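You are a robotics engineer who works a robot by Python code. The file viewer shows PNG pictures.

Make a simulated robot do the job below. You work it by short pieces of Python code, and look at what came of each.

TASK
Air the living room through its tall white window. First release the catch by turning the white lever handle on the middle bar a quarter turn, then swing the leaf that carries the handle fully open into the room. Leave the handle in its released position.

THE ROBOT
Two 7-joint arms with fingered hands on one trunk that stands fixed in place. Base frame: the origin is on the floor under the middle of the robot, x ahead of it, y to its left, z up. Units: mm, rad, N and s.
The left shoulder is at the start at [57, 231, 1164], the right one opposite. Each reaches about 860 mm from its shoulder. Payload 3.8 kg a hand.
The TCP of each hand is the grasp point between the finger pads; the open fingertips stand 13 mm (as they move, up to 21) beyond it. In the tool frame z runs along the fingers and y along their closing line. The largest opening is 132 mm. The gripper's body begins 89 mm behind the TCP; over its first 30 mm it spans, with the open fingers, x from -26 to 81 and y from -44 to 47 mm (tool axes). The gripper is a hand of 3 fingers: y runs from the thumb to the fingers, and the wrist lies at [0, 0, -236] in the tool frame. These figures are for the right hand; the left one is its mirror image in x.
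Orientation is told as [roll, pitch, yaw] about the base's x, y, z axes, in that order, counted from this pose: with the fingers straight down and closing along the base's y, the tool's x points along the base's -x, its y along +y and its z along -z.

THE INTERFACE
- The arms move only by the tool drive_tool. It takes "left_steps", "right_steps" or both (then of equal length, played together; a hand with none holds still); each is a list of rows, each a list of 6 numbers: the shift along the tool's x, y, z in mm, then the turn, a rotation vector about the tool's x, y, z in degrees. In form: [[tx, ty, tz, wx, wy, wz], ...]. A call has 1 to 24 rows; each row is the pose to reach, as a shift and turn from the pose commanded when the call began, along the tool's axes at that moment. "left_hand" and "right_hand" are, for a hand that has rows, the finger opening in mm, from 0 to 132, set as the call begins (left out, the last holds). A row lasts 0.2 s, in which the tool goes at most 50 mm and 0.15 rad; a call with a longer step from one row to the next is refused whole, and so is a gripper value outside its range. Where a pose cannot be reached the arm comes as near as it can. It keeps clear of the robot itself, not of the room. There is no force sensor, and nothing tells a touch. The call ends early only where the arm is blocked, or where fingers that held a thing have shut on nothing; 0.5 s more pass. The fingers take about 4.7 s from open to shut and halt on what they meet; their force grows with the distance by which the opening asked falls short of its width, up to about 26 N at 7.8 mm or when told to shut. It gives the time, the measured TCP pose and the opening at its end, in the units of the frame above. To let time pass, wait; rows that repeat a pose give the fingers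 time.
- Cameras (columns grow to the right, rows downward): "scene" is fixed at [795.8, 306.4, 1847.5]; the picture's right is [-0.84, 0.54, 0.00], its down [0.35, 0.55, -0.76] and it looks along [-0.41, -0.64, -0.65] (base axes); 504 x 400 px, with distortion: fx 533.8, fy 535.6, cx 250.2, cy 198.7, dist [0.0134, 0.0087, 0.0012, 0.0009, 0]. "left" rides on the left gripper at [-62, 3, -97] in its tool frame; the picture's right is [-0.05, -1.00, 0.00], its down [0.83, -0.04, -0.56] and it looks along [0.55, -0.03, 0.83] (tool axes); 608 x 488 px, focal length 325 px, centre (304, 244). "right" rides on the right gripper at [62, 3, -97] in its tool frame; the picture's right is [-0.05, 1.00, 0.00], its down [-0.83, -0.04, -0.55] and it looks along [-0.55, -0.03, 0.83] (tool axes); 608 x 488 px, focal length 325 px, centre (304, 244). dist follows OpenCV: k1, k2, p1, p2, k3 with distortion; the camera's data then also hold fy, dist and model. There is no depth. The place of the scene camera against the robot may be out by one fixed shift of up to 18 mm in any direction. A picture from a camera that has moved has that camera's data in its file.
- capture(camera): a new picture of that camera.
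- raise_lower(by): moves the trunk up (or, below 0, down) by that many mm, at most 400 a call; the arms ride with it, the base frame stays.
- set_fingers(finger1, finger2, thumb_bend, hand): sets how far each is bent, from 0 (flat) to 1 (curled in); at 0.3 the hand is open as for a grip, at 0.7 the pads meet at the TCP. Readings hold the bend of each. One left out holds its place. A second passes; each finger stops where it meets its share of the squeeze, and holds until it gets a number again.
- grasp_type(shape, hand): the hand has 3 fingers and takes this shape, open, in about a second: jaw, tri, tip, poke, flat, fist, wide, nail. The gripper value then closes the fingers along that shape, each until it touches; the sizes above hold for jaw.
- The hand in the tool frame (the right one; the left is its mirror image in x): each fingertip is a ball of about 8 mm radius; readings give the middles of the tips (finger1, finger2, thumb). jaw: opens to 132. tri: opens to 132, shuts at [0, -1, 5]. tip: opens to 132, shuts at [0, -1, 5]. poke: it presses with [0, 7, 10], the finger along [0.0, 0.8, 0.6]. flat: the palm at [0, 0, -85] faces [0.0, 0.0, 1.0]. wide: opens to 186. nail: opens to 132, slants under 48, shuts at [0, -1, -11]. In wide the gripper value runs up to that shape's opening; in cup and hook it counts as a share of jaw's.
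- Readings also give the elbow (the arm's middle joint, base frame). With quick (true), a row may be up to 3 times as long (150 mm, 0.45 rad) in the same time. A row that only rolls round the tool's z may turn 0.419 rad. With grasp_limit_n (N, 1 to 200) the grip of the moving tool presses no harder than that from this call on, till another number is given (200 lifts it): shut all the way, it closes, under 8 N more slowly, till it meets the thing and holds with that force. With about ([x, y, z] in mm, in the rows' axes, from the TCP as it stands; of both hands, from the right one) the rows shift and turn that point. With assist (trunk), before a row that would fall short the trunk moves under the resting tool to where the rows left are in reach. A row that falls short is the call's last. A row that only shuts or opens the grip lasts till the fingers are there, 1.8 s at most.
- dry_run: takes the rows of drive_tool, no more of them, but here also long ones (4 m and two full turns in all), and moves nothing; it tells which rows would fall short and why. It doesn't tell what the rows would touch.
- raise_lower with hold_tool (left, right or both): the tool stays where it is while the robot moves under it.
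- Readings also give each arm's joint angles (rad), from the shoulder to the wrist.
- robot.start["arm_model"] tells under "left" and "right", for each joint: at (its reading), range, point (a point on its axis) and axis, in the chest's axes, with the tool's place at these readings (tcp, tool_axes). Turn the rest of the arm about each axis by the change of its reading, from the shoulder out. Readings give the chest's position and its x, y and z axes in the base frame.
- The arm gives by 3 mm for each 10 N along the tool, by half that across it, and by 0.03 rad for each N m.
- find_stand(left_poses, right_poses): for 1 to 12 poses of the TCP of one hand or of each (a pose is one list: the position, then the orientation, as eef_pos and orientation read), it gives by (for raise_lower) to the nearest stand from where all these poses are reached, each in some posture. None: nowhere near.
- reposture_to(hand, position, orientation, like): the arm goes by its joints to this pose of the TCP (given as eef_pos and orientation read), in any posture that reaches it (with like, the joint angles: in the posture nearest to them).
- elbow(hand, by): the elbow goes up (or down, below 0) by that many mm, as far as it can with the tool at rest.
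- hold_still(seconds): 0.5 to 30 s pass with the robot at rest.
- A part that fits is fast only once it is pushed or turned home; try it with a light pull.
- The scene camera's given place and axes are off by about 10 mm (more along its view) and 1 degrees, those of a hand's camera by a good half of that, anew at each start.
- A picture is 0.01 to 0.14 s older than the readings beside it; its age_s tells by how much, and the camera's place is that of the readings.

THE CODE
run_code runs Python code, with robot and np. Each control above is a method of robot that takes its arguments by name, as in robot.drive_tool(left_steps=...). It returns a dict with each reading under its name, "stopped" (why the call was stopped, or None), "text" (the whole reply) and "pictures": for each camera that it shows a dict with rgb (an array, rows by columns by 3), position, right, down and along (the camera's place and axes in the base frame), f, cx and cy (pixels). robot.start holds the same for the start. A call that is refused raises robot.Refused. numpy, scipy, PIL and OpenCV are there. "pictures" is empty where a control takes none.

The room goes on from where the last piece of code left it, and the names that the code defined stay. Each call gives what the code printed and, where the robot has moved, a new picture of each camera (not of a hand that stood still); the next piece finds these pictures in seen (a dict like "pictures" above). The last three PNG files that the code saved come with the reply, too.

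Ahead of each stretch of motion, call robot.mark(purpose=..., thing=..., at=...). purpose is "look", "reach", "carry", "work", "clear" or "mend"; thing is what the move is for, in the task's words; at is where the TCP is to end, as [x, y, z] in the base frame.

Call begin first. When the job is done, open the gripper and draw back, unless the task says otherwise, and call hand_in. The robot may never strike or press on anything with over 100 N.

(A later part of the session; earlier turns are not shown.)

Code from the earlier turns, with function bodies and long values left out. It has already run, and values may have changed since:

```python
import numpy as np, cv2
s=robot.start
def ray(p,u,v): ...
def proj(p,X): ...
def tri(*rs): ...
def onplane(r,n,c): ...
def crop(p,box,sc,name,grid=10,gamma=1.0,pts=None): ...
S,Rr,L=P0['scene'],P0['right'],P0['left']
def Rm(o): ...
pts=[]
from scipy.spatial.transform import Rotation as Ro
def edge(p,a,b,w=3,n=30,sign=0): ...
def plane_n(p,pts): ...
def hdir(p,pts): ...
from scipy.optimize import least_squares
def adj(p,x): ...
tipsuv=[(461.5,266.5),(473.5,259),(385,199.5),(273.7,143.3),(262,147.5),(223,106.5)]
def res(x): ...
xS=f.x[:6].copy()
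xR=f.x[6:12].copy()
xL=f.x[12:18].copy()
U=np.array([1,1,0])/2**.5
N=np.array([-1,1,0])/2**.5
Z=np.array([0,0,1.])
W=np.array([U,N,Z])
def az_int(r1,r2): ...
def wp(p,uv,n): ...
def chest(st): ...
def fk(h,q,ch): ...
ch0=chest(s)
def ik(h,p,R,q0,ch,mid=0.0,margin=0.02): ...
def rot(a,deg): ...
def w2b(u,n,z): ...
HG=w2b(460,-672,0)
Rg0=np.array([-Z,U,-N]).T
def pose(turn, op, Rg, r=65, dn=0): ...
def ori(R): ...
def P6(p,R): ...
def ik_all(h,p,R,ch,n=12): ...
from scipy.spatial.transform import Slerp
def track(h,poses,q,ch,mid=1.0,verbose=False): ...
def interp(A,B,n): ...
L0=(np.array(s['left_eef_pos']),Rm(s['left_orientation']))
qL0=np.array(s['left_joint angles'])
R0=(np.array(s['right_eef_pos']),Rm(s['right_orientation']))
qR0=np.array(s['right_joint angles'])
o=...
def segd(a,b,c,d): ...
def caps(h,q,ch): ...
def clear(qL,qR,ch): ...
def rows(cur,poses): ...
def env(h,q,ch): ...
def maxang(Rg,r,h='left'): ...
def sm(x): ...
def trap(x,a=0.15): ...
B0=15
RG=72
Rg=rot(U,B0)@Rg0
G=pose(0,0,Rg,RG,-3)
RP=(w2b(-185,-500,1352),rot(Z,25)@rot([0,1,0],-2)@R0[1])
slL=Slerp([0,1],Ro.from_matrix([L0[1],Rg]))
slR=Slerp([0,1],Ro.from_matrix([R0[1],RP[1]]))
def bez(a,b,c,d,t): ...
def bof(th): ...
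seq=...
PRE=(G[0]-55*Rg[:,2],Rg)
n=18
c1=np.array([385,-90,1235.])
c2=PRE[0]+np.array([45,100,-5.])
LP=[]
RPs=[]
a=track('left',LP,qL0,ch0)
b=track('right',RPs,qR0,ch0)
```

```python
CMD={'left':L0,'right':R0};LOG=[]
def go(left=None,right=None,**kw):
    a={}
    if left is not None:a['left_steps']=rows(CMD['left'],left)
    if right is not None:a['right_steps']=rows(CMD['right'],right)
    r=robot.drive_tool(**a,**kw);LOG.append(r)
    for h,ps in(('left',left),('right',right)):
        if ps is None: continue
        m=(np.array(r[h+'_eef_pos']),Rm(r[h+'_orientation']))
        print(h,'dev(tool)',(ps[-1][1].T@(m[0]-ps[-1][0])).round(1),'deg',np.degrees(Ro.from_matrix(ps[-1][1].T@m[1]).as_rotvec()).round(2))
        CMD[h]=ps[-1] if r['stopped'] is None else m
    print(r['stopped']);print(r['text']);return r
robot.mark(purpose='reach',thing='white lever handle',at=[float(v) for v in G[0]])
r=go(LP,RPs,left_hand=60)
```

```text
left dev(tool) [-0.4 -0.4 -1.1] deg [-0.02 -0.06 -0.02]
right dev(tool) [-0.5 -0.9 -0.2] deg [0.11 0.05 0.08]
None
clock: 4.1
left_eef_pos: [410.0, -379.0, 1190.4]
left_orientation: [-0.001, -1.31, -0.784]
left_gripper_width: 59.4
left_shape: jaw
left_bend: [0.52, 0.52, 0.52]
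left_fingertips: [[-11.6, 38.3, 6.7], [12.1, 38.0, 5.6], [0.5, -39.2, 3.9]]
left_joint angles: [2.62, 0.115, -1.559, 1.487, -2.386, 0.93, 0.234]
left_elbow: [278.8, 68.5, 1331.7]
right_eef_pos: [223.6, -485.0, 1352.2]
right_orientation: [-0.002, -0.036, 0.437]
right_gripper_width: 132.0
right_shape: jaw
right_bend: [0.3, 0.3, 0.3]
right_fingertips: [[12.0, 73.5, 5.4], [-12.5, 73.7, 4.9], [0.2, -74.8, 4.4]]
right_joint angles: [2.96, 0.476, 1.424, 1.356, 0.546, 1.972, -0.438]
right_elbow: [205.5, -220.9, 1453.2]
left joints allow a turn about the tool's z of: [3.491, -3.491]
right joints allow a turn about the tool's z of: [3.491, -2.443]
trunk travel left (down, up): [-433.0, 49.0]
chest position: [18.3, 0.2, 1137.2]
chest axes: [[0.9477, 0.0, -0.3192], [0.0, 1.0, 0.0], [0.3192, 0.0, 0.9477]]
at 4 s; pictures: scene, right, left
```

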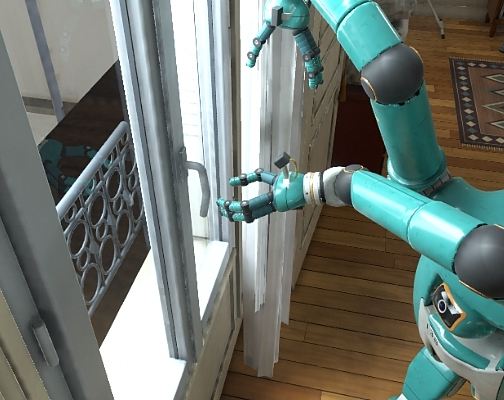

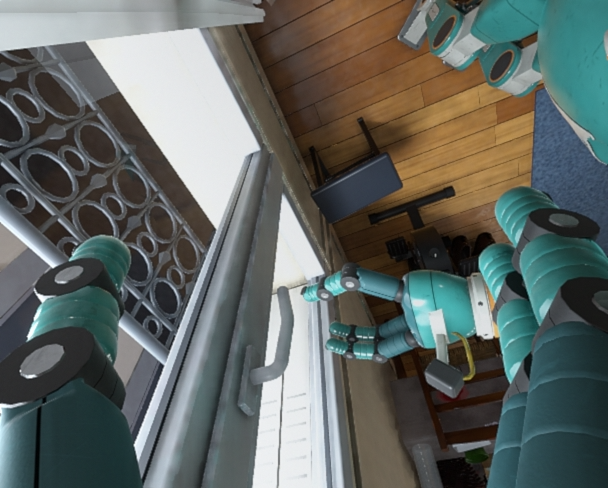

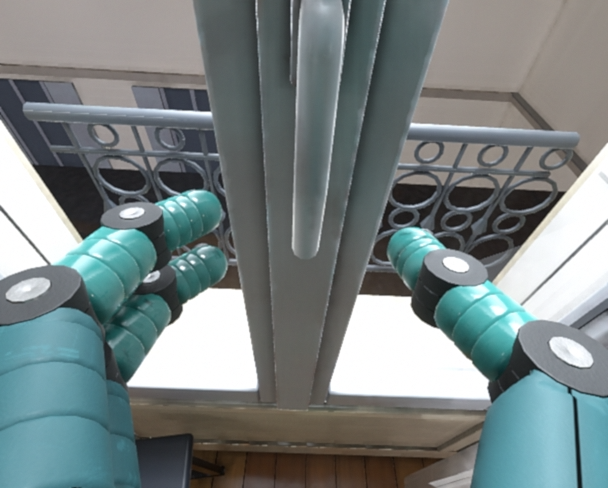

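```python
P1=dict(seen);st1=r
def handcam(p,st,h,xt):
    R=Rm(st[h+'_orientation']);return adj(p,np.r_[R@xt[:3],R@xt[3:]])
xRt=np.r_[R0[1].T@xR[:3],R0[1].T@xR[3:]];xLt=np.r_[L0[1].T@xL[:3],L0[1].T@xL[3:]]
R3=handcam(P1['right'],r,'right',xRt);L3=handcam(P1['left'],r,'left',xLt);S3=adj(P1['scene'],xS)
lever=[w2b(22.3,-645.5,1247.5),w2b(22.3,-621,1247.5),w2b(22.3,-610,1223),w2b(22.3,-607.3,1192),w2b(22.3,-609.5,1166),w2b(22.3,-616,1131),w2b(22.3,-617,1124)]
def tips(st,h): 
    R=Rm(st[h+'_orientation']);return [np.array(st[h+'_eef_pos'])+R@np.array(t) for t in st[h+'_fingertips']]
crop(R3,(220,250,400,440),6,'a.png',grid=10,pts=lever+tips(r,'left')+[HG+Z*z for z in(730,800,1260,1337)])
crop(L3,(160,0,460,320),4,'b.png',grid=20,pts=lever+tips(r,'left'))
crop(R3,(330,160,608,488),4,'c.png',grid=20,gamma=0.6)
```

```text
at 4 s; pictures: a.png, b.png, c.png
```

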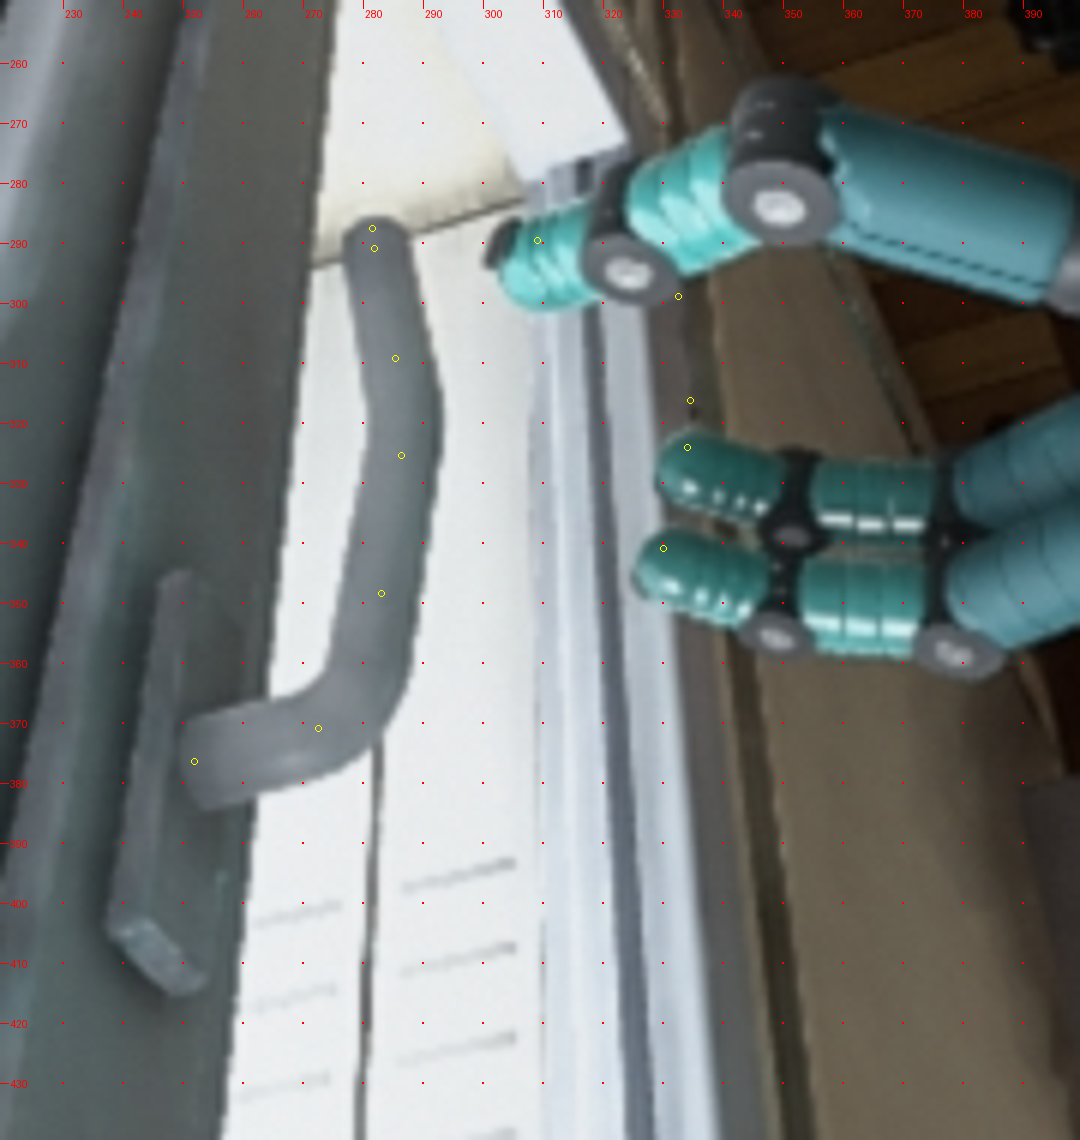

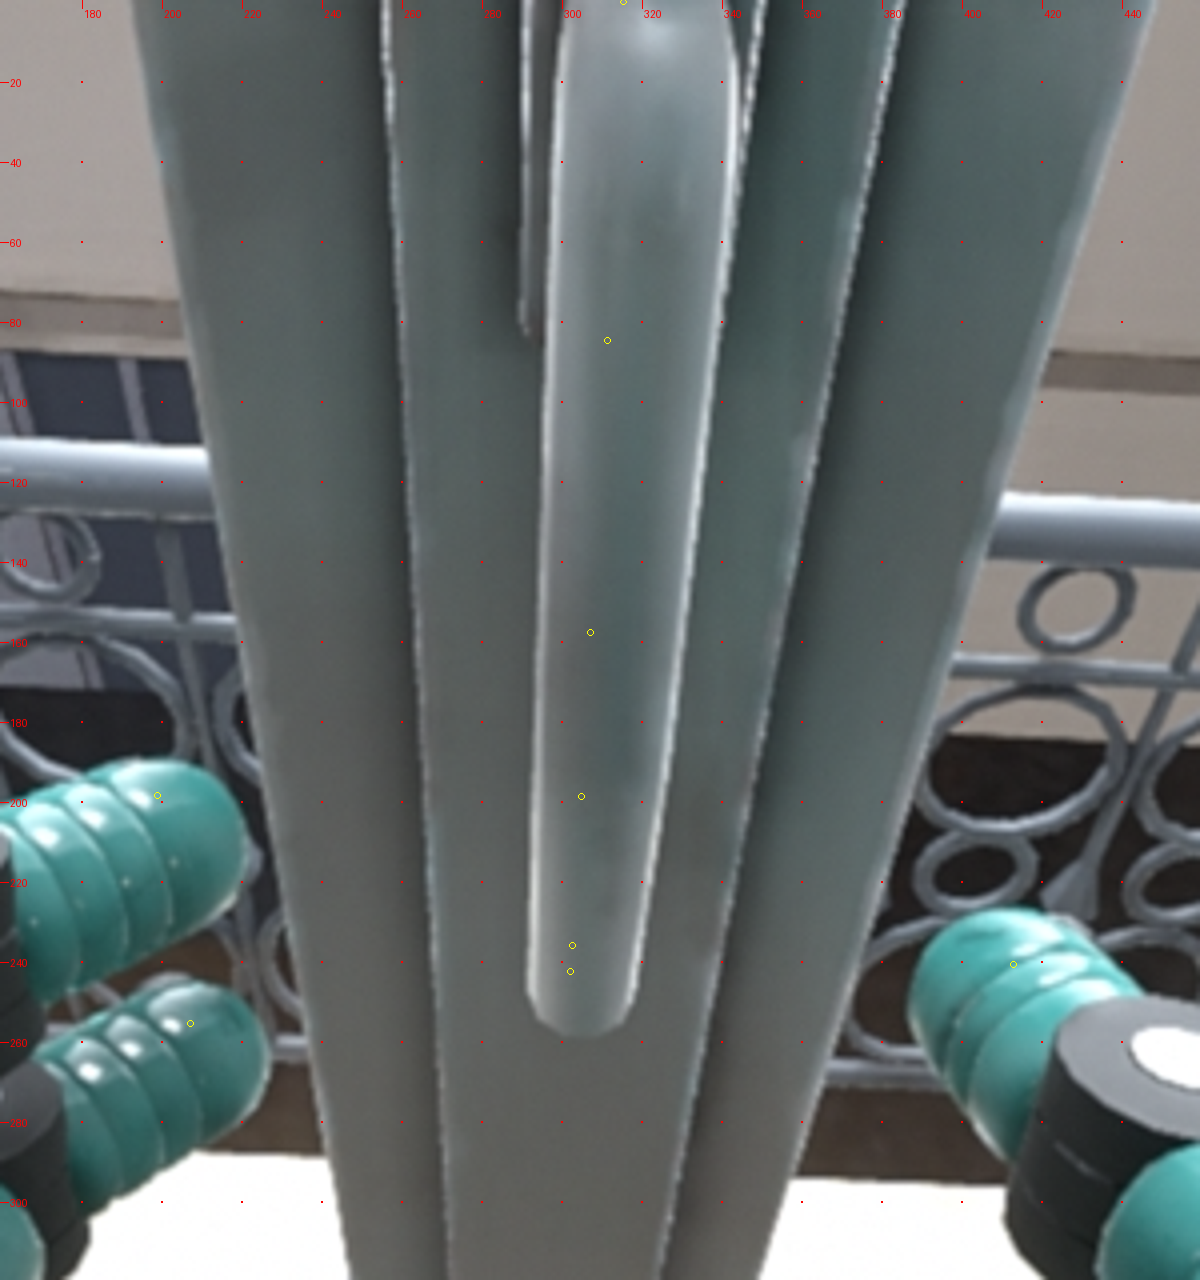

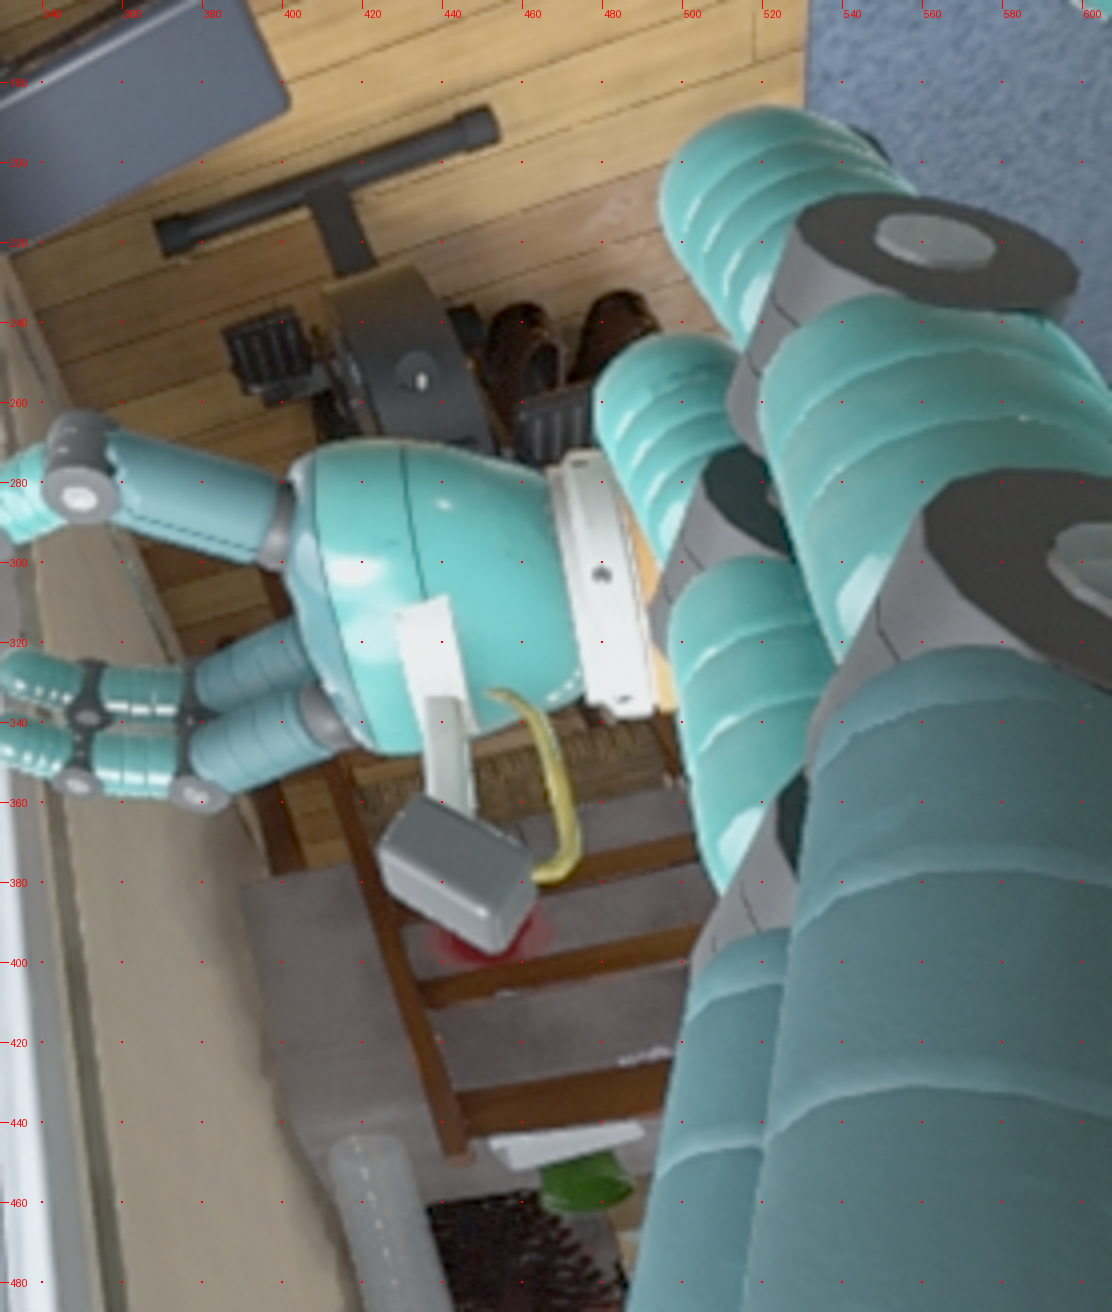

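```python
Lr=P1['left'];Rq=P1['right']
views={'S':(S,None,None),'R0':(Rr,s,'right'),'R1':(Rq,st1,'right'),'L0':(L,s,'left'),'L1':(Lr,st1,'left')}
def ed(v,a,b,**k):
    e,sd=edge(views[v][0],a,b,**k);m=e.mean(0);d=np.linalg.svd(e-m)[2][0];t=(e-m)@d
    if sd>0.3:print('noisy',v,a,sd)
    return (v,[m+d*t.min(),m+d*t.max()])
# vertical lines (u,n unknown)
VL={'stripR':([-6.5,-655],[ed('R0',(260,125),(137,440)),ed('L1',(383,5),(310,400),w=2)]),
    'stripL':([50.5,-655],[ed('R0',(262,300),(237,480)),ed('L1',(256,5),(275.5,395),w=2)]),
    'stileL':([79,-666],[ed('R0',(292,150),(286.5,240)),ed('L1',(194,5),(258,385))]),
    'stileLb':([79,-666],[ed('R1',(279,200),(253.5,480))]),
    'stileR':([-35,-666],[ed('L1',(447,5),(329.5,390))]),
    'shut':([430,-850],[ed('R0',(353,262),(402,484)),ed('R1',(282.3,378),(277,484),sign=0)]),
    'sstile':([-6,-655],[ed('S',(188,185),(200,315))]),'sjamb':([-420,-650],[ed('S',(240,90),(242,290))])}
HL={'rail':([-668,700],[ed('R0',(135,4),(246,104)),ed('R0',(299,149),(377,218)),ed('S',(202,316),(227,246)),ed('S',(174,397),(184.5,364)),ed('L0',(576,3),(606,80)),ed('L1',(135,387),(252,390.5)),ed('L1',(335,394),(485,399)),ed('R1',(200,32),(258,147))]),
    'sill':([-1000,600],[ed('R0',(62,81),(196,179)),ed('R0',(290,246),(329,274)),ed('S',(101,343),(148,252)),ed('R1',(87,46),(215,226))])}
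PT={'root':([22.3,-645.5,1247.5],[('S',(184.5,164.3)),('R0',(237,297)),('R1',(252,376.5))],1.0),
    'tip':([22,-617,1126],[('S',(203,214.5)),('R0',(271.5,198)),('R1',(282,290)),('L1',(305,249))],1.5),
    'ptop':([22,-645,1281],[('S',(183.2,149.5)),('R0',(227,330.5)),('R1',(247.5,407))],1.0),
    'cornerM':([80,-668,700],[('S',(185.5,360)),('R0',(294.5,146)),('L1',(258,390.5))],1.2),
    'cornerL':([375,-668,700],[('R0',(380,221)),('R1',(324.5,273))],1.0)}
KN=[('S',X,uv,.7) for X,uv in zip(pts,tipsuv)]
tl=tips(st1,'left');tr=tips(s,'right')
KN+=[('R1',tl[0],(331.5,344),.8),('R1',tl[1],(335,327.5),.8),('R1',tl[2],(310,293.5),.8),('L1',tl[0],(199,211),2),('L1',tl[1],(208,263.5),2),('L1',tl[2],(408,248),2),
     ('R0',tr[0],(521,209),3),('R0',tr[1],(501,263),3),('R0',tr[2],(106,257),3)]
def cams(x):
    o={}
    for k,(p,st,h) in views.items(): o[k]=adj(p,x[:6]) if h is None else handcam(p,st,h,x[6:12] if h=='right' else x[12:18])
    return o
def res2(x):
    C=cams(x);a=np.radians(x[18]);u=np.array([np.cos(a),np.sin(a),0])
    r=list(x[:3]/12)+list(x[3:6]/.7)+list(x[6:9]/3.5)+list(x[9:12]/.45)+list(x[12:15]/3.5)+list(x[15:18]/.45);i=19
    def lres(P,d,obs,sg):
        o=[]
        for v,ee in obs:
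            c=C[v];n=np.cross(P-c['position'],d);n/=np.linalg.norm(n)
            e0,e1=[ray(c,*e)[1]@n*c['f'] for e in ee];o+=[(e0+e1)/2/sg,(e0-e1)/.5]
        return o
    for k,(g,obs) in VL.items(): r+=lres(w2b(x[i],x[i+1],0),Z,obs,1.5);i+=2
    for k,(g,obs) in HL.items(): r+=lres(w2b(0,x[i],x[i+1]),u,obs,.7);i+=2
    for k,(g,obs,sg) in PT.items():
        for v,uv in obs:r+=list((proj(C[v],w2b(*x[i:i+3]))-uv)/sg)
        i+=3
    for v,X,uv,sg in KN:r+=list((proj(C[v],X)-uv)/sg)
    return np.array(r)
x0=np.r_[xS,xRt,xLt,45,np.concatenate([v[0] for v in list(VL.values())+list(HL.values())+list(PT.values())])]
f=least_squares(res2,x0,loss='soft_l1',x_scale='jac');print(f.cost,len(f.fun));print(f.x[:19].round(2));i=19
for k in list(VL)+list(HL):print(k,f.x[i:i+2].round(1));i+=2
for k in PT:print(k,f.x[i:i+3].round(1));i+=3
print(f.fun.round(1));XC=f.x[:18].copy();C=cams(XC)
for a_,b_ in [((37,323),(409.5,264.5)),((53,362),(402.5,247))]:
    A,B=az_int(ray(C['S'],*a_),ray(C['R0'],*b_));print((W@A).round(1))
print('chair',[(W@onplane(ray(C['R1'],444,449),Z,z)).round() for z in (800,900,1000)], (W@onplane(ray(C['R0'],560,187),Z,0)).round())
```

```text
noisy L1 (194, 5) 0.563954623968363
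noisy L1 (447, 5) 0.7663237026267431
noisy R1 (282.3, 378) 0.8879117724947181
13.006936930087107 126
[ 6.19 -5.5  -9.12 -0.21  0.32 -0.09  4.2   0.51  3.99 -0.55  0.05  0.2
 -3.87 -0.17 -0.74 -0.21 -0.6   0.13 45.01]
stripR [  -9.2 -654. ]
stripL [  47.9 -655.4]
stileL [  80.  -669.5]
stileLb [  70.7 -663.6]
stileR [ -37.1 -658.8]
shut [ 476.2 -840.1]
sstile [-100.7 -689.2]
sjamb [-414. -641.]
rail [-654.7  728.2]
sill [-941.5  578.5]
root [  19.3 -645.8 1245.2]
tip [  19.  -616.5 1124.6]
ptop [  18.  -645.8 1278.3]
cornerM [  80.2 -666.5  693.2]
cornerL [ 374.5 -664.   691.6]
[ 0.5 -0.5 -0.8 -0.3  0.5 -0.1  1.2  0.1  1.1 -1.2  0.1  0.4 -1.1 -0.
 -0.2 -0.5 -1.3  0.3  0.5  0.1 -0.3  0.1 -0.  -0.  -0.1  0.   0.2 -0.1
  0.1 -0.  -0.5 -0.2 -0.   0.  -0.4 -0.3  0.3  1.2  0.1 -0.1 -0.  -0.
  0.6  1.1  0.   0.3  0.1 -0.2  0.2 -0.1  0.2 -0.4 -0.   0.2 -0.4 -0.1
 -0.5  0.5  0.2 -0.   0.1  0.1 -0.1  0.5 -0.3 -0.8 -0.1  0.   0.  -0.2
 -0.1  0.2  0.   0.2  1.   0.7 -0.1 -0.6  0.5 -0.1  0.1 -0.2  0.2 -0.1
 -0.3  0.   0.3  0.1 -0.4  0.1 -0.2  0.   0.2 -0.1 -0.2  0.1 -0.2 -0.3
 -0.4  0.4  2.7  0.4 -0.3 -0.4 -0.6 -0.4  0.3  0.2 -0.2  0.5  0.3  0.1
  0.9 -0.4  0.1 -1.1 -0.6  0.1  0.1  1.3 -0.6 -0.8 -0.2  0.5 -0.5  0. ]
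[ 462.9 -672.3 1335.6]
[ 464.5 -670.5 1260.8]
chair [array([1471., -516.,  800.]), array([1204., -510.,  900.]), array([ 937., -503., 1000.])] [1278. -138.    0.]
at 4 s; pictures: none, as the robot has not moved
```

```python
AX=w2b(19.3,-608.5,1245.3);HG=w2b(462,-670,0)
DN=-4
G=pose(0,0,Rg,RG,DN)
robot.mark(purpose='reach',thing='white lever handle',at=[float(v) for v in G[0]])
A=CMD['left']
r=go([(A[0]+(G[0]-A[0])*k,Rg) for k in(.15,.42,.7,.9,1)],left_hand=36)
r=go([G],left_hand=0)
```

```text
left dev(tool) [-0.3  1.2 -0.2] deg [-0.18 -0.06 -0.12]
None
clock: 5.6
left_eef_pos: [447.5, -418.5, 1173.6]
left_orientation: [-0.005, -1.31, -0.777]
left_gripper_width: 35.1
left_shape: jaw
left_bend: [0.6, 0.6, 0.59]
left_fingertips: [[-12.0, 24.6, 5.5], [11.8, 24.8, 4.7], [0.9, -26.1, 4.2]]
left_joint angles: [2.571, -0.023, -1.607, 1.204, -2.36, 0.794, 0.147]
left_elbow: [275.7, 35.5, 1300.9]
right_eef_pos: [223.8, -485.0, 1351.9]
right_orientation: [0.0, -0.036, 0.437]
right_gripper_width: 132.0
right_shape: jaw
right_bend: [0.3, 0.3, 0.3]
right_fingertips: [[12.0, 73.5, 5.4], [-12.5, 73.7, 4.9], [0.2, -74.8, 4.4]]
right_joint angles: [2.955, 0.475, 1.428, 1.361, 0.546, 1.969, -0.438]
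right_elbow: [208.4, -220.2, 1453.1]
left joints allow a turn about the tool's z of: [3.491, -3.491]
trunk travel left (down, up): [-433.0, 49.0]
chest position: [18.0, 0.1, 1138.2]
chest axes: [[0.9487, 0.0, -0.3162], [0.0, 1.0, 0.0], [0.3162, 0.0, 0.9487]]
left dev(tool) [-1.2  0.4  4.4] deg [ 0.03 -0.11  0.01]
None
clock: 7.7
left_eef_pos: [450.3, -422.4, 1173.3]
left_orientation: [0.0, -1.311, -0.786]
left_gripper_width: 6.1
left_shape: jaw
left_bend: [0.73, 0.7, 0.68]
left_fingertips: [[-12.5, 1.5, 2.7], [11.6, 10.4, 3.6], [0.0, -7.3, 0.5]]
left_joint angles: [2.571, -0.03, -1.609, 1.189, -2.356, 0.787, 0.138]
left_elbow: [272.4, 32.1, 1299.5]
right_eef_pos: [223.2, -485.7, 1351.5]
right_orientation: [0.001, -0.032, 0.438]
right_gripper_width: 132.0
right_shape: jaw
right_bend: [0.3, 0.3, 0.3]
right_fingertips: [[12.0, 73.5, 5.4], [-12.5, 73.7, 4.9], [0.2, -74.8, 4.4]]
right_joint angles: [2.955, 0.475, 1.426, 1.36, 0.546, 1.97, -0.438]
right_elbow: [208.4, -220.2, 1453.1]
left joints allow a turn about the tool's z of: [3.491, -3.491]
trunk travel left (down, up): [-433.0, 49.0]
chest position: [19.7, -1.2, 1138.0]
chest axes: [[0.9484, 0.0004, -0.317], [0.0, 1.0, 0.0012], [0.317, -0.0011, 0.9484]]
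at 8 s; pictures: scene, left
```

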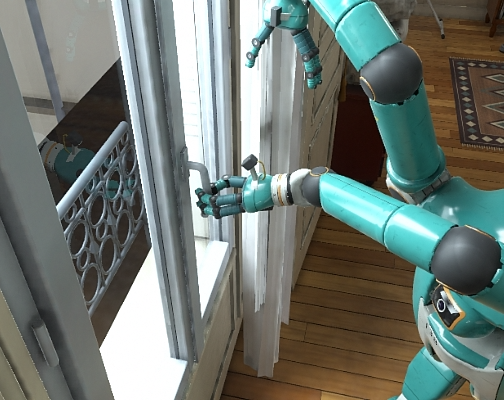

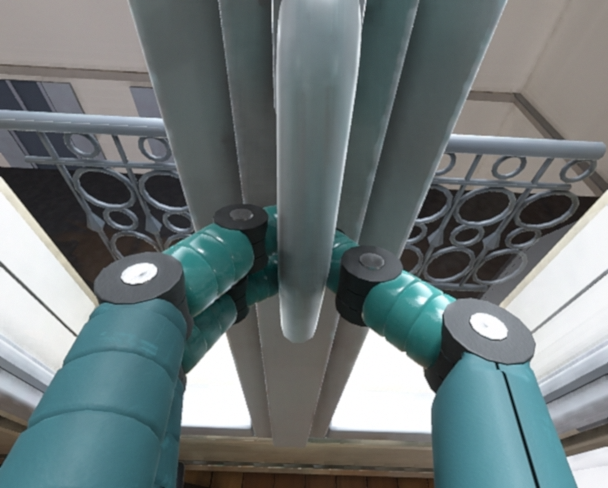

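```python
P2=dict(seen);st2=r
robot.mark(purpose='work',thing='white lever handle',at=[float(v) for v in pose(90,0,Rg,RG,DN)[0]])
r=go([pose(t,0,Rg,RG,DN) for t in(3,6.5,10)])
pr=robot.capture('right');
Rc=handcam(pr['pictures']['right'],r,'right',XC[6:12]);Lc=handcam(r['pictures']['left'],r,'left',XC[12:18])
lev0=[w2b(19.3,n_,z_-2.2) for n_,z_ in[(-645.5,1247.5),(-621,1247.5),(-610,1223),(-607.3,1192),(-609.5,1166),(-616,1131),(-617,1126)]]
def lev(t,op=0): return [HG+rot(Z,-op)@(AX+rot(N,-t)@(p-AX)-HG) for p in lev0]
crop(Rc,(200,250,380,440),5,'a.png',grid=20,pts=lev(10))
crop(Lc,(0,0,608,488),2,'b.png',grid=40,pts=lev(10))
```

```text
left dev(tool) [-2.4 -2.   4.8] deg [ 0.34 -0.13 -0.18]
None
clock: 8.6
left_eef_pos: [457.8, -415.9, 1175.1]
left_orientation: [0.588, -1.261, -1.356]
left_gripper_width: 5.3
left_shape: jaw
left_bend: [0.73, 0.7, 0.69]
left_fingertips: [[-12.0, 0.9, 2.5], [12.0, 9.3, 4.2], [0.0, -7.3, 0.5]]
left_joint angles: [2.611, -0.031, -1.658, 1.185, -2.32, 0.792, 0.01]
left_elbow: [267.8, 30.1, 1308.0]
right_eef_pos: [223.0, -485.9, 1351.4]
right_orientation: [0.001, -0.034, 0.439]
right_gripper_width: 132.0
right_shape: jaw
right_bend: [0.3, 0.3, 0.3]
right_fingertips: [[12.0, 73.5, 5.4], [-12.5, 73.7, 4.9], [0.2, -74.8, 4.4]]
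right_joint angles: [2.955, 0.475, 1.426, 1.36, 0.546, 1.97, -0.438]
right_elbow: [208.4, -220.2, 1453.1]
left joints allow a turn about the tool's z of: [3.316, -3.665]
trunk travel left (down, up): [-433.0, 49.0]
chest position: [19.5, -1.4, 1138.0]
chest axes: [[0.9485, 0.0004, -0.3168], [0.0, 1.0, 0.0014], [0.3168, -0.0013, 0.9485]]
Traceback (most recent call last):
  File "code20", line 5, in <module>
    pr=robot.capture('right');
TypeError: Robot.__getattr__.<locals>.call() takes 0 positional arguments but 1 was given
at 9 s; pictures: scene, left
```

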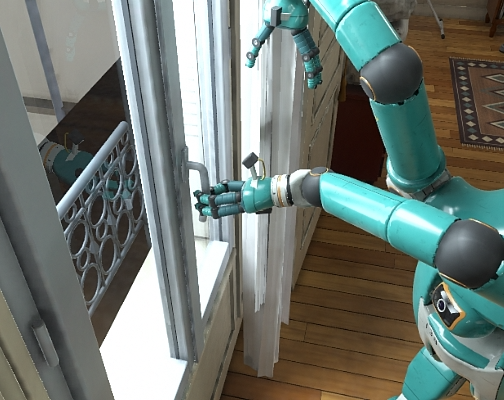

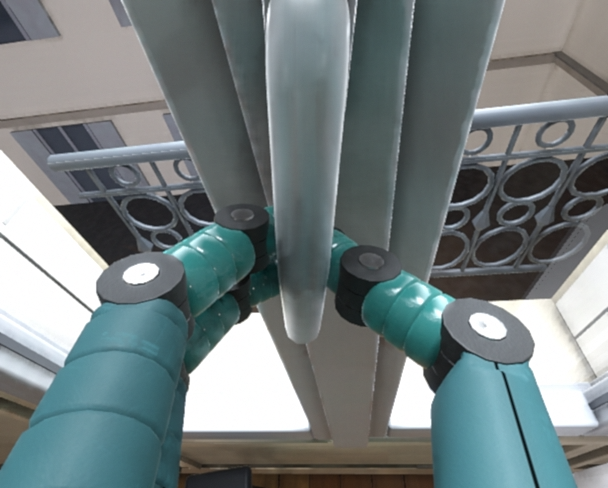

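```python
TURN=92
r=go([pose(10+(TURN-10)*float(trap(i/14,.15)),0,Rg,RG,DN) for i in range(1,15)])
pr=robot.capture(camera='right')
Rc=handcam(pr['pictures']['right'],r,'right',XC[6:12]);pl=robot.capture(camera='left');Lc=handcam(pl['pictures']['left'],r,'left',XC[12:18])
lev0=[w2b(19.3,n_,z_-2.2) for n_,z_ in[(-645.5,1247.5),(-621,1247.5),(-610,1223),(-607.3,1192),(-609.5,1166),(-616,1131),(-617,1126)]]
def lev(t,op=0): return [HG+rot(Z,-op)@(AX+rot(N,-t)@(p-AX)-HG) for p in lev0]
crop(Rc,(200,280,420,470),5,'a.png',grid=20,pts=lev(90))
crop(Lc,(0,0,608,488),2,'b.png',grid=40,pts=lev(90))
```

```text
left dev(tool) [0.5 0.8 1.2] deg [-0.07 -0.16 -0.04]
None
clock: 12.0
left_eef_pos: [498.9, -368.8, 1248.6]
left_orientation: [1.581, 0.033, -2.097]
left_gripper_width: 0.0
left_shape: jaw
left_bend: [0.74, 0.74, 0.73]
left_fingertips: [[-11.7, -0.8, 2.6], [12.2, 1.7, 1.5], [-0.1, -3.1, 1.2]]
left_joint angles: [2.796, -0.023, -1.868, 1.218, -2.402, 0.953, -1.079]
left_elbow: [233.3, 28.1, 1341.7]
right_eef_pos: [223.8, -484.1, 1353.6]
right_orientation: [0.001, -0.034, 0.439]
right_gripper_width: 132.0
right_shape: jaw
right_bend: [0.3, 0.3, 0.3]
right_fingertips: [[12.0, 73.5, 5.4], [-12.5, 73.7, 4.9], [0.2, -74.8, 4.4]]
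right_joint angles: [2.964, 0.478, 1.422, 1.353, 0.545, 1.976, -0.438]
right_elbow: [201.9, -223.6, 1452.5]
left joints allow a turn about the tool's z of: [2.094, -4.538]
trunk travel left (down, up): [-433.0, 49.0]
chest position: [20.0, -0.7, 1136.8]
chest axes: [[0.947, 0.0, -0.3214], [0.0, 1.0, 0.0001], [0.3214, -0.0001, 0.947]]
at 12 s; pictures: scene, left, a.png, b.png
```

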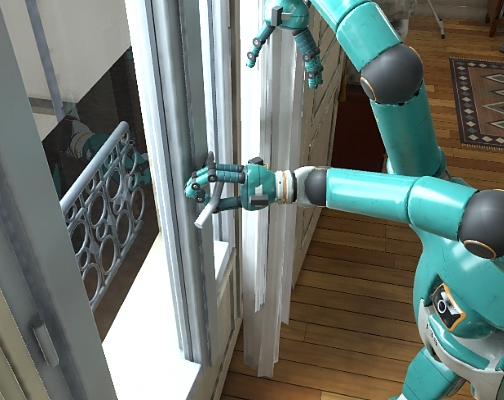

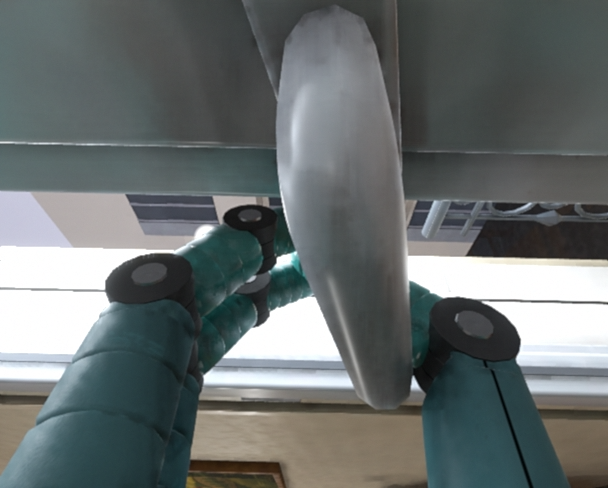

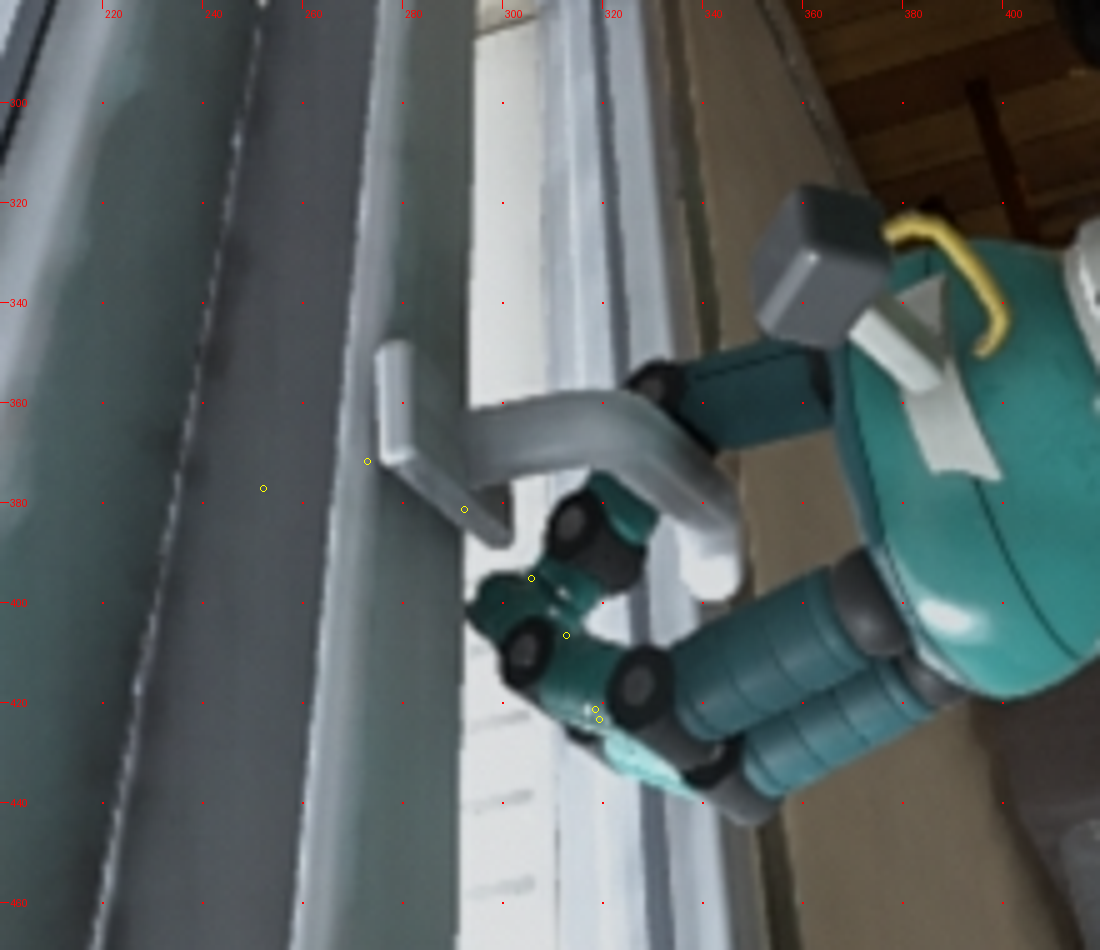

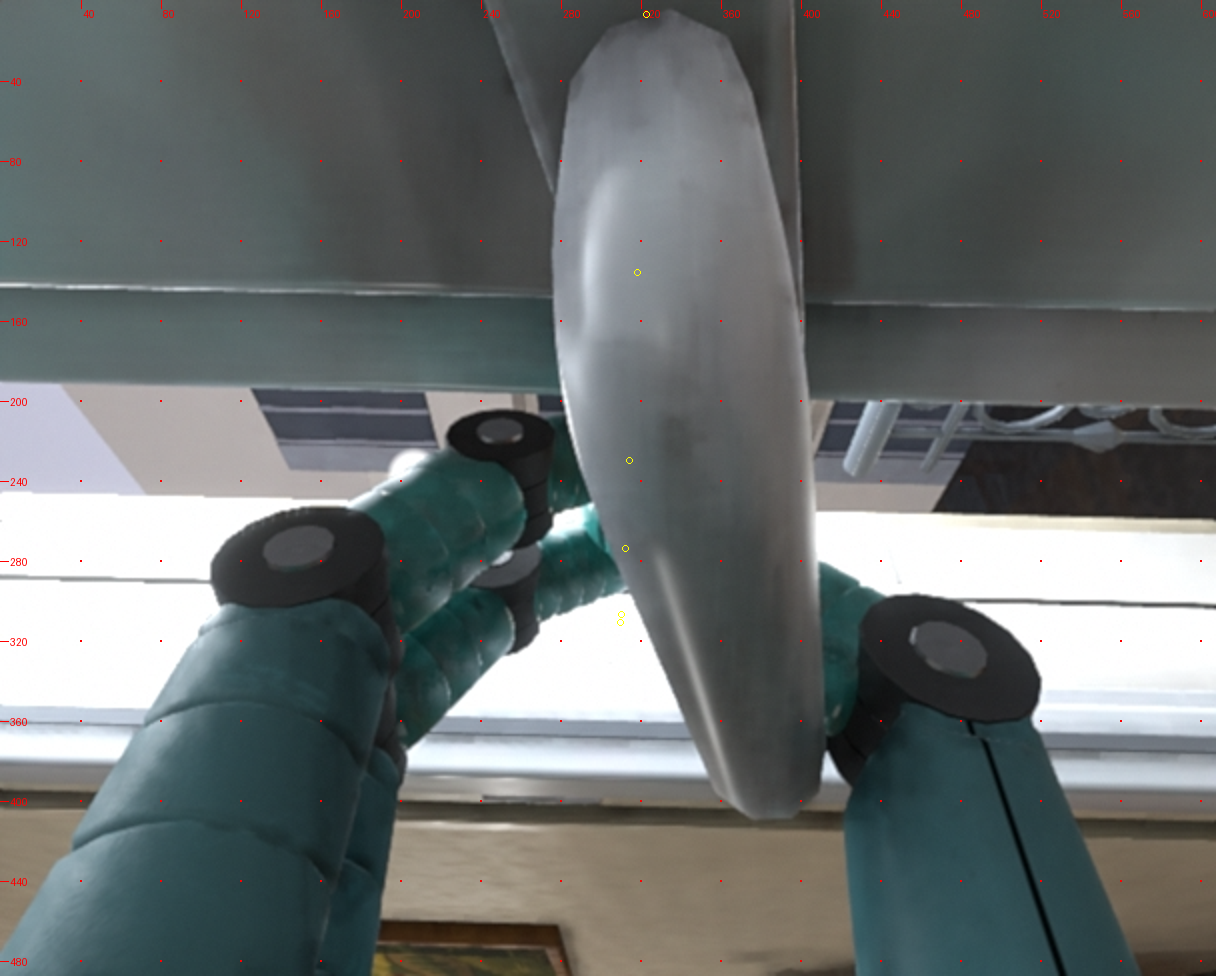

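```python
st3=r;Sc=adj(seen['scene'],XC[:6])
root,e=tri(ray(Rc,291,368.5),ray(Lc,330,52));print((W@root).round(1),e)
tip,e=tri(ray(Rc,341.5,393.5),ray(Lc,383,388),ray(Sc,198.5,223.5));print((W@tip).round(1),e)
d=W@(tip-root);print(d,np.degrees(np.arcsin(d[2]/120.6))+90)
def resd(x):
    l=lev(x[0],x[1]);return np.r_[proj(Rc,l[0])-(291,368.5),proj(Rc,l[-1])-(341.5,393.5),(proj(Lc,l[-1])-(383,388))/3,(proj(Lc,l[0])-(330,52))/6]
f=least_squares(resd,[78,5]);print(f.x,f.fun.round(1))
Rl=Rm(r['left_orientation']);print([(Rl.T@(p-r['left_eef_pos'])).round(1) for p in lev(*f.x)])
# plate edge direction
for a_,b_ in [((244,5),(275,92)),((397,5),(399,110))]:
    e,sd=edge(Lc,a_,b_);dd=np.cross(plane_n(Lc,e),rot(Z,-f.x[1])@N);dd/=np.linalg.norm(dd);print(sd,np.degrees(np.arcsin(abs(dd[2]))))
crop(Sc,(150,120,300,260),7,'a.png',grid=20,pts=lev(*f.x))
crop(Rc,(0,0,608,488),2,'b.png',grid=40,pts=lev(*f.x))
```

```text
[  22.5 -602.  1244.4] [np.float64(0.2996858079049259), np.float64(0.29968580790488497)]
[ 139.7 -583.1 1215.3] [np.float64(0.9881915190636447), np.float64(2.1420219121916797), np.float64(1.3229449126110975)]
[117.2161  18.9043 -29.0742] 76.04972307738632
[74.7327  5.6999] [ 0.8  1.2  0.2  0.5  0.4 -2.3 -1.1  1.7]
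[array([-62.8,  -0.9, -29. ]), array([-54.2,  -1. , -51.9]), array([-28.5,  -8.3, -54. ]), array([  0.2, -17.5, -46.1]), array([ 22.7, -25.2, -35.3]), array([ 51.7, -35.5, -17.5]), array([ 55.8, -37. , -14.9])]
0.08463455396693556 15.464588883355614
0.12545212590993418 15.423980123484563
at 12 s; pictures: a.png, b.png
```

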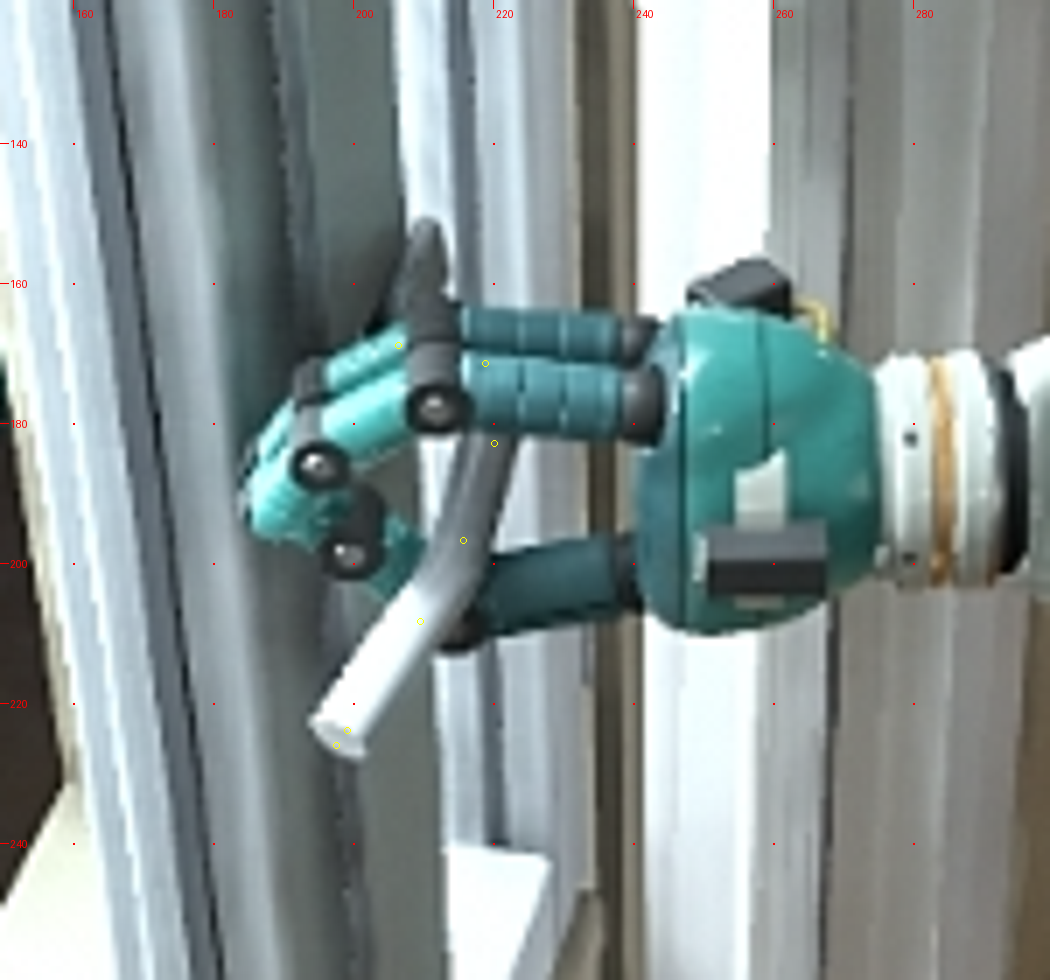

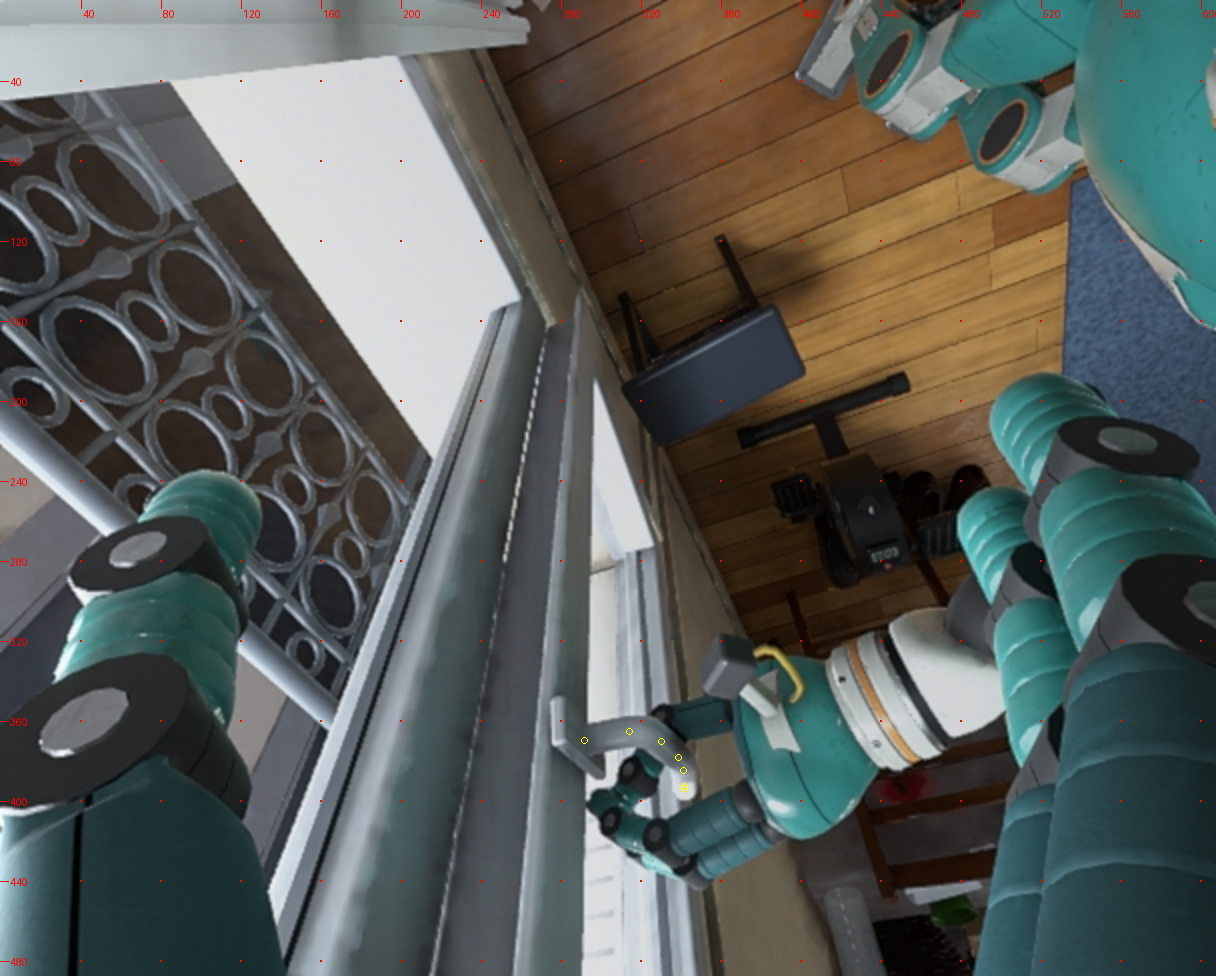

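```python
A=CMD['left']
robot.mark(purpose='work',thing='white lever handle',at=[float(v) for v in A[0]+Z*18])
r=go([(A[0]+Z*18*k,A[1]) for k in(.2,.5,.8,1)])
def look():
    global Rc,Lc,Sc
    st=LOG[-1]
    Rc=handcam(robot.capture(camera='right')['pictures']['right'],st,'right',XC[6:12])
    Lc=handcam(robot.capture(camera='left')['pictures']['left'],st,'left',XC[12:18])
    Sc=adj(robot.capture(camera='scene')['pictures']['scene'],XC[:6])
look()
crop(Rc,(200,280,420,470),5,'a.png',grid=20,pts=lev(90,5.7))
crop(Lc,(0,0,608,488),2,'b.png',grid=40,pts=lev(90,5.7))
```

```text
left dev(tool) [1.5 0.6 2.1] deg [-0.13 -0.22  0.07]
None
clock: 13.2
left_eef_pos: [500.2, -368.3, 1266.5]
left_orientation: [1.582, 0.035, -2.098]
left_gripper_width: 0.0
left_shape: jaw
left_bend: [0.75, 0.74, 0.73]
left_fingertips: [[-12.1, -2.3, 2.8], [12.2, 1.7, 1.5], [-0.1, -3.1, 1.2]]
left_joint angles: [2.765, 0.009, -1.794, 1.203, -2.417, 0.969, -1.168]
left_elbow: [242.4, 33.5, 1344.9]
right_eef_pos: [224.6, -484.8, 1352.2]
right_orientation: [0.002, -0.033, 0.44]
right_gripper_width: 132.0
right_shape: jaw
right_bend: [0.3, 0.3, 0.3]
right_fingertips: [[12.0, 73.5, 5.4], [-12.5, 73.7, 4.9], [0.2, -74.8, 4.4]]
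right_joint angles: [2.965, 0.478, 1.421, 1.351, 0.545, 1.976, -0.438]
right_elbow: [201.9, -223.6, 1452.5]
left joints allow a turn about the tool's z of: [1.92, -4.538]
trunk travel left (down, up): [-433.0, 49.0]
chest position: [20.6, 0.2, 1135.3]
chest axes: [[0.9465, 0.0, -0.3227], [0.0, 1.0, 0.0], [0.3227, 0.0, 0.9465]]
at 13 s; pictures: scene, left, a.png, b.png
```

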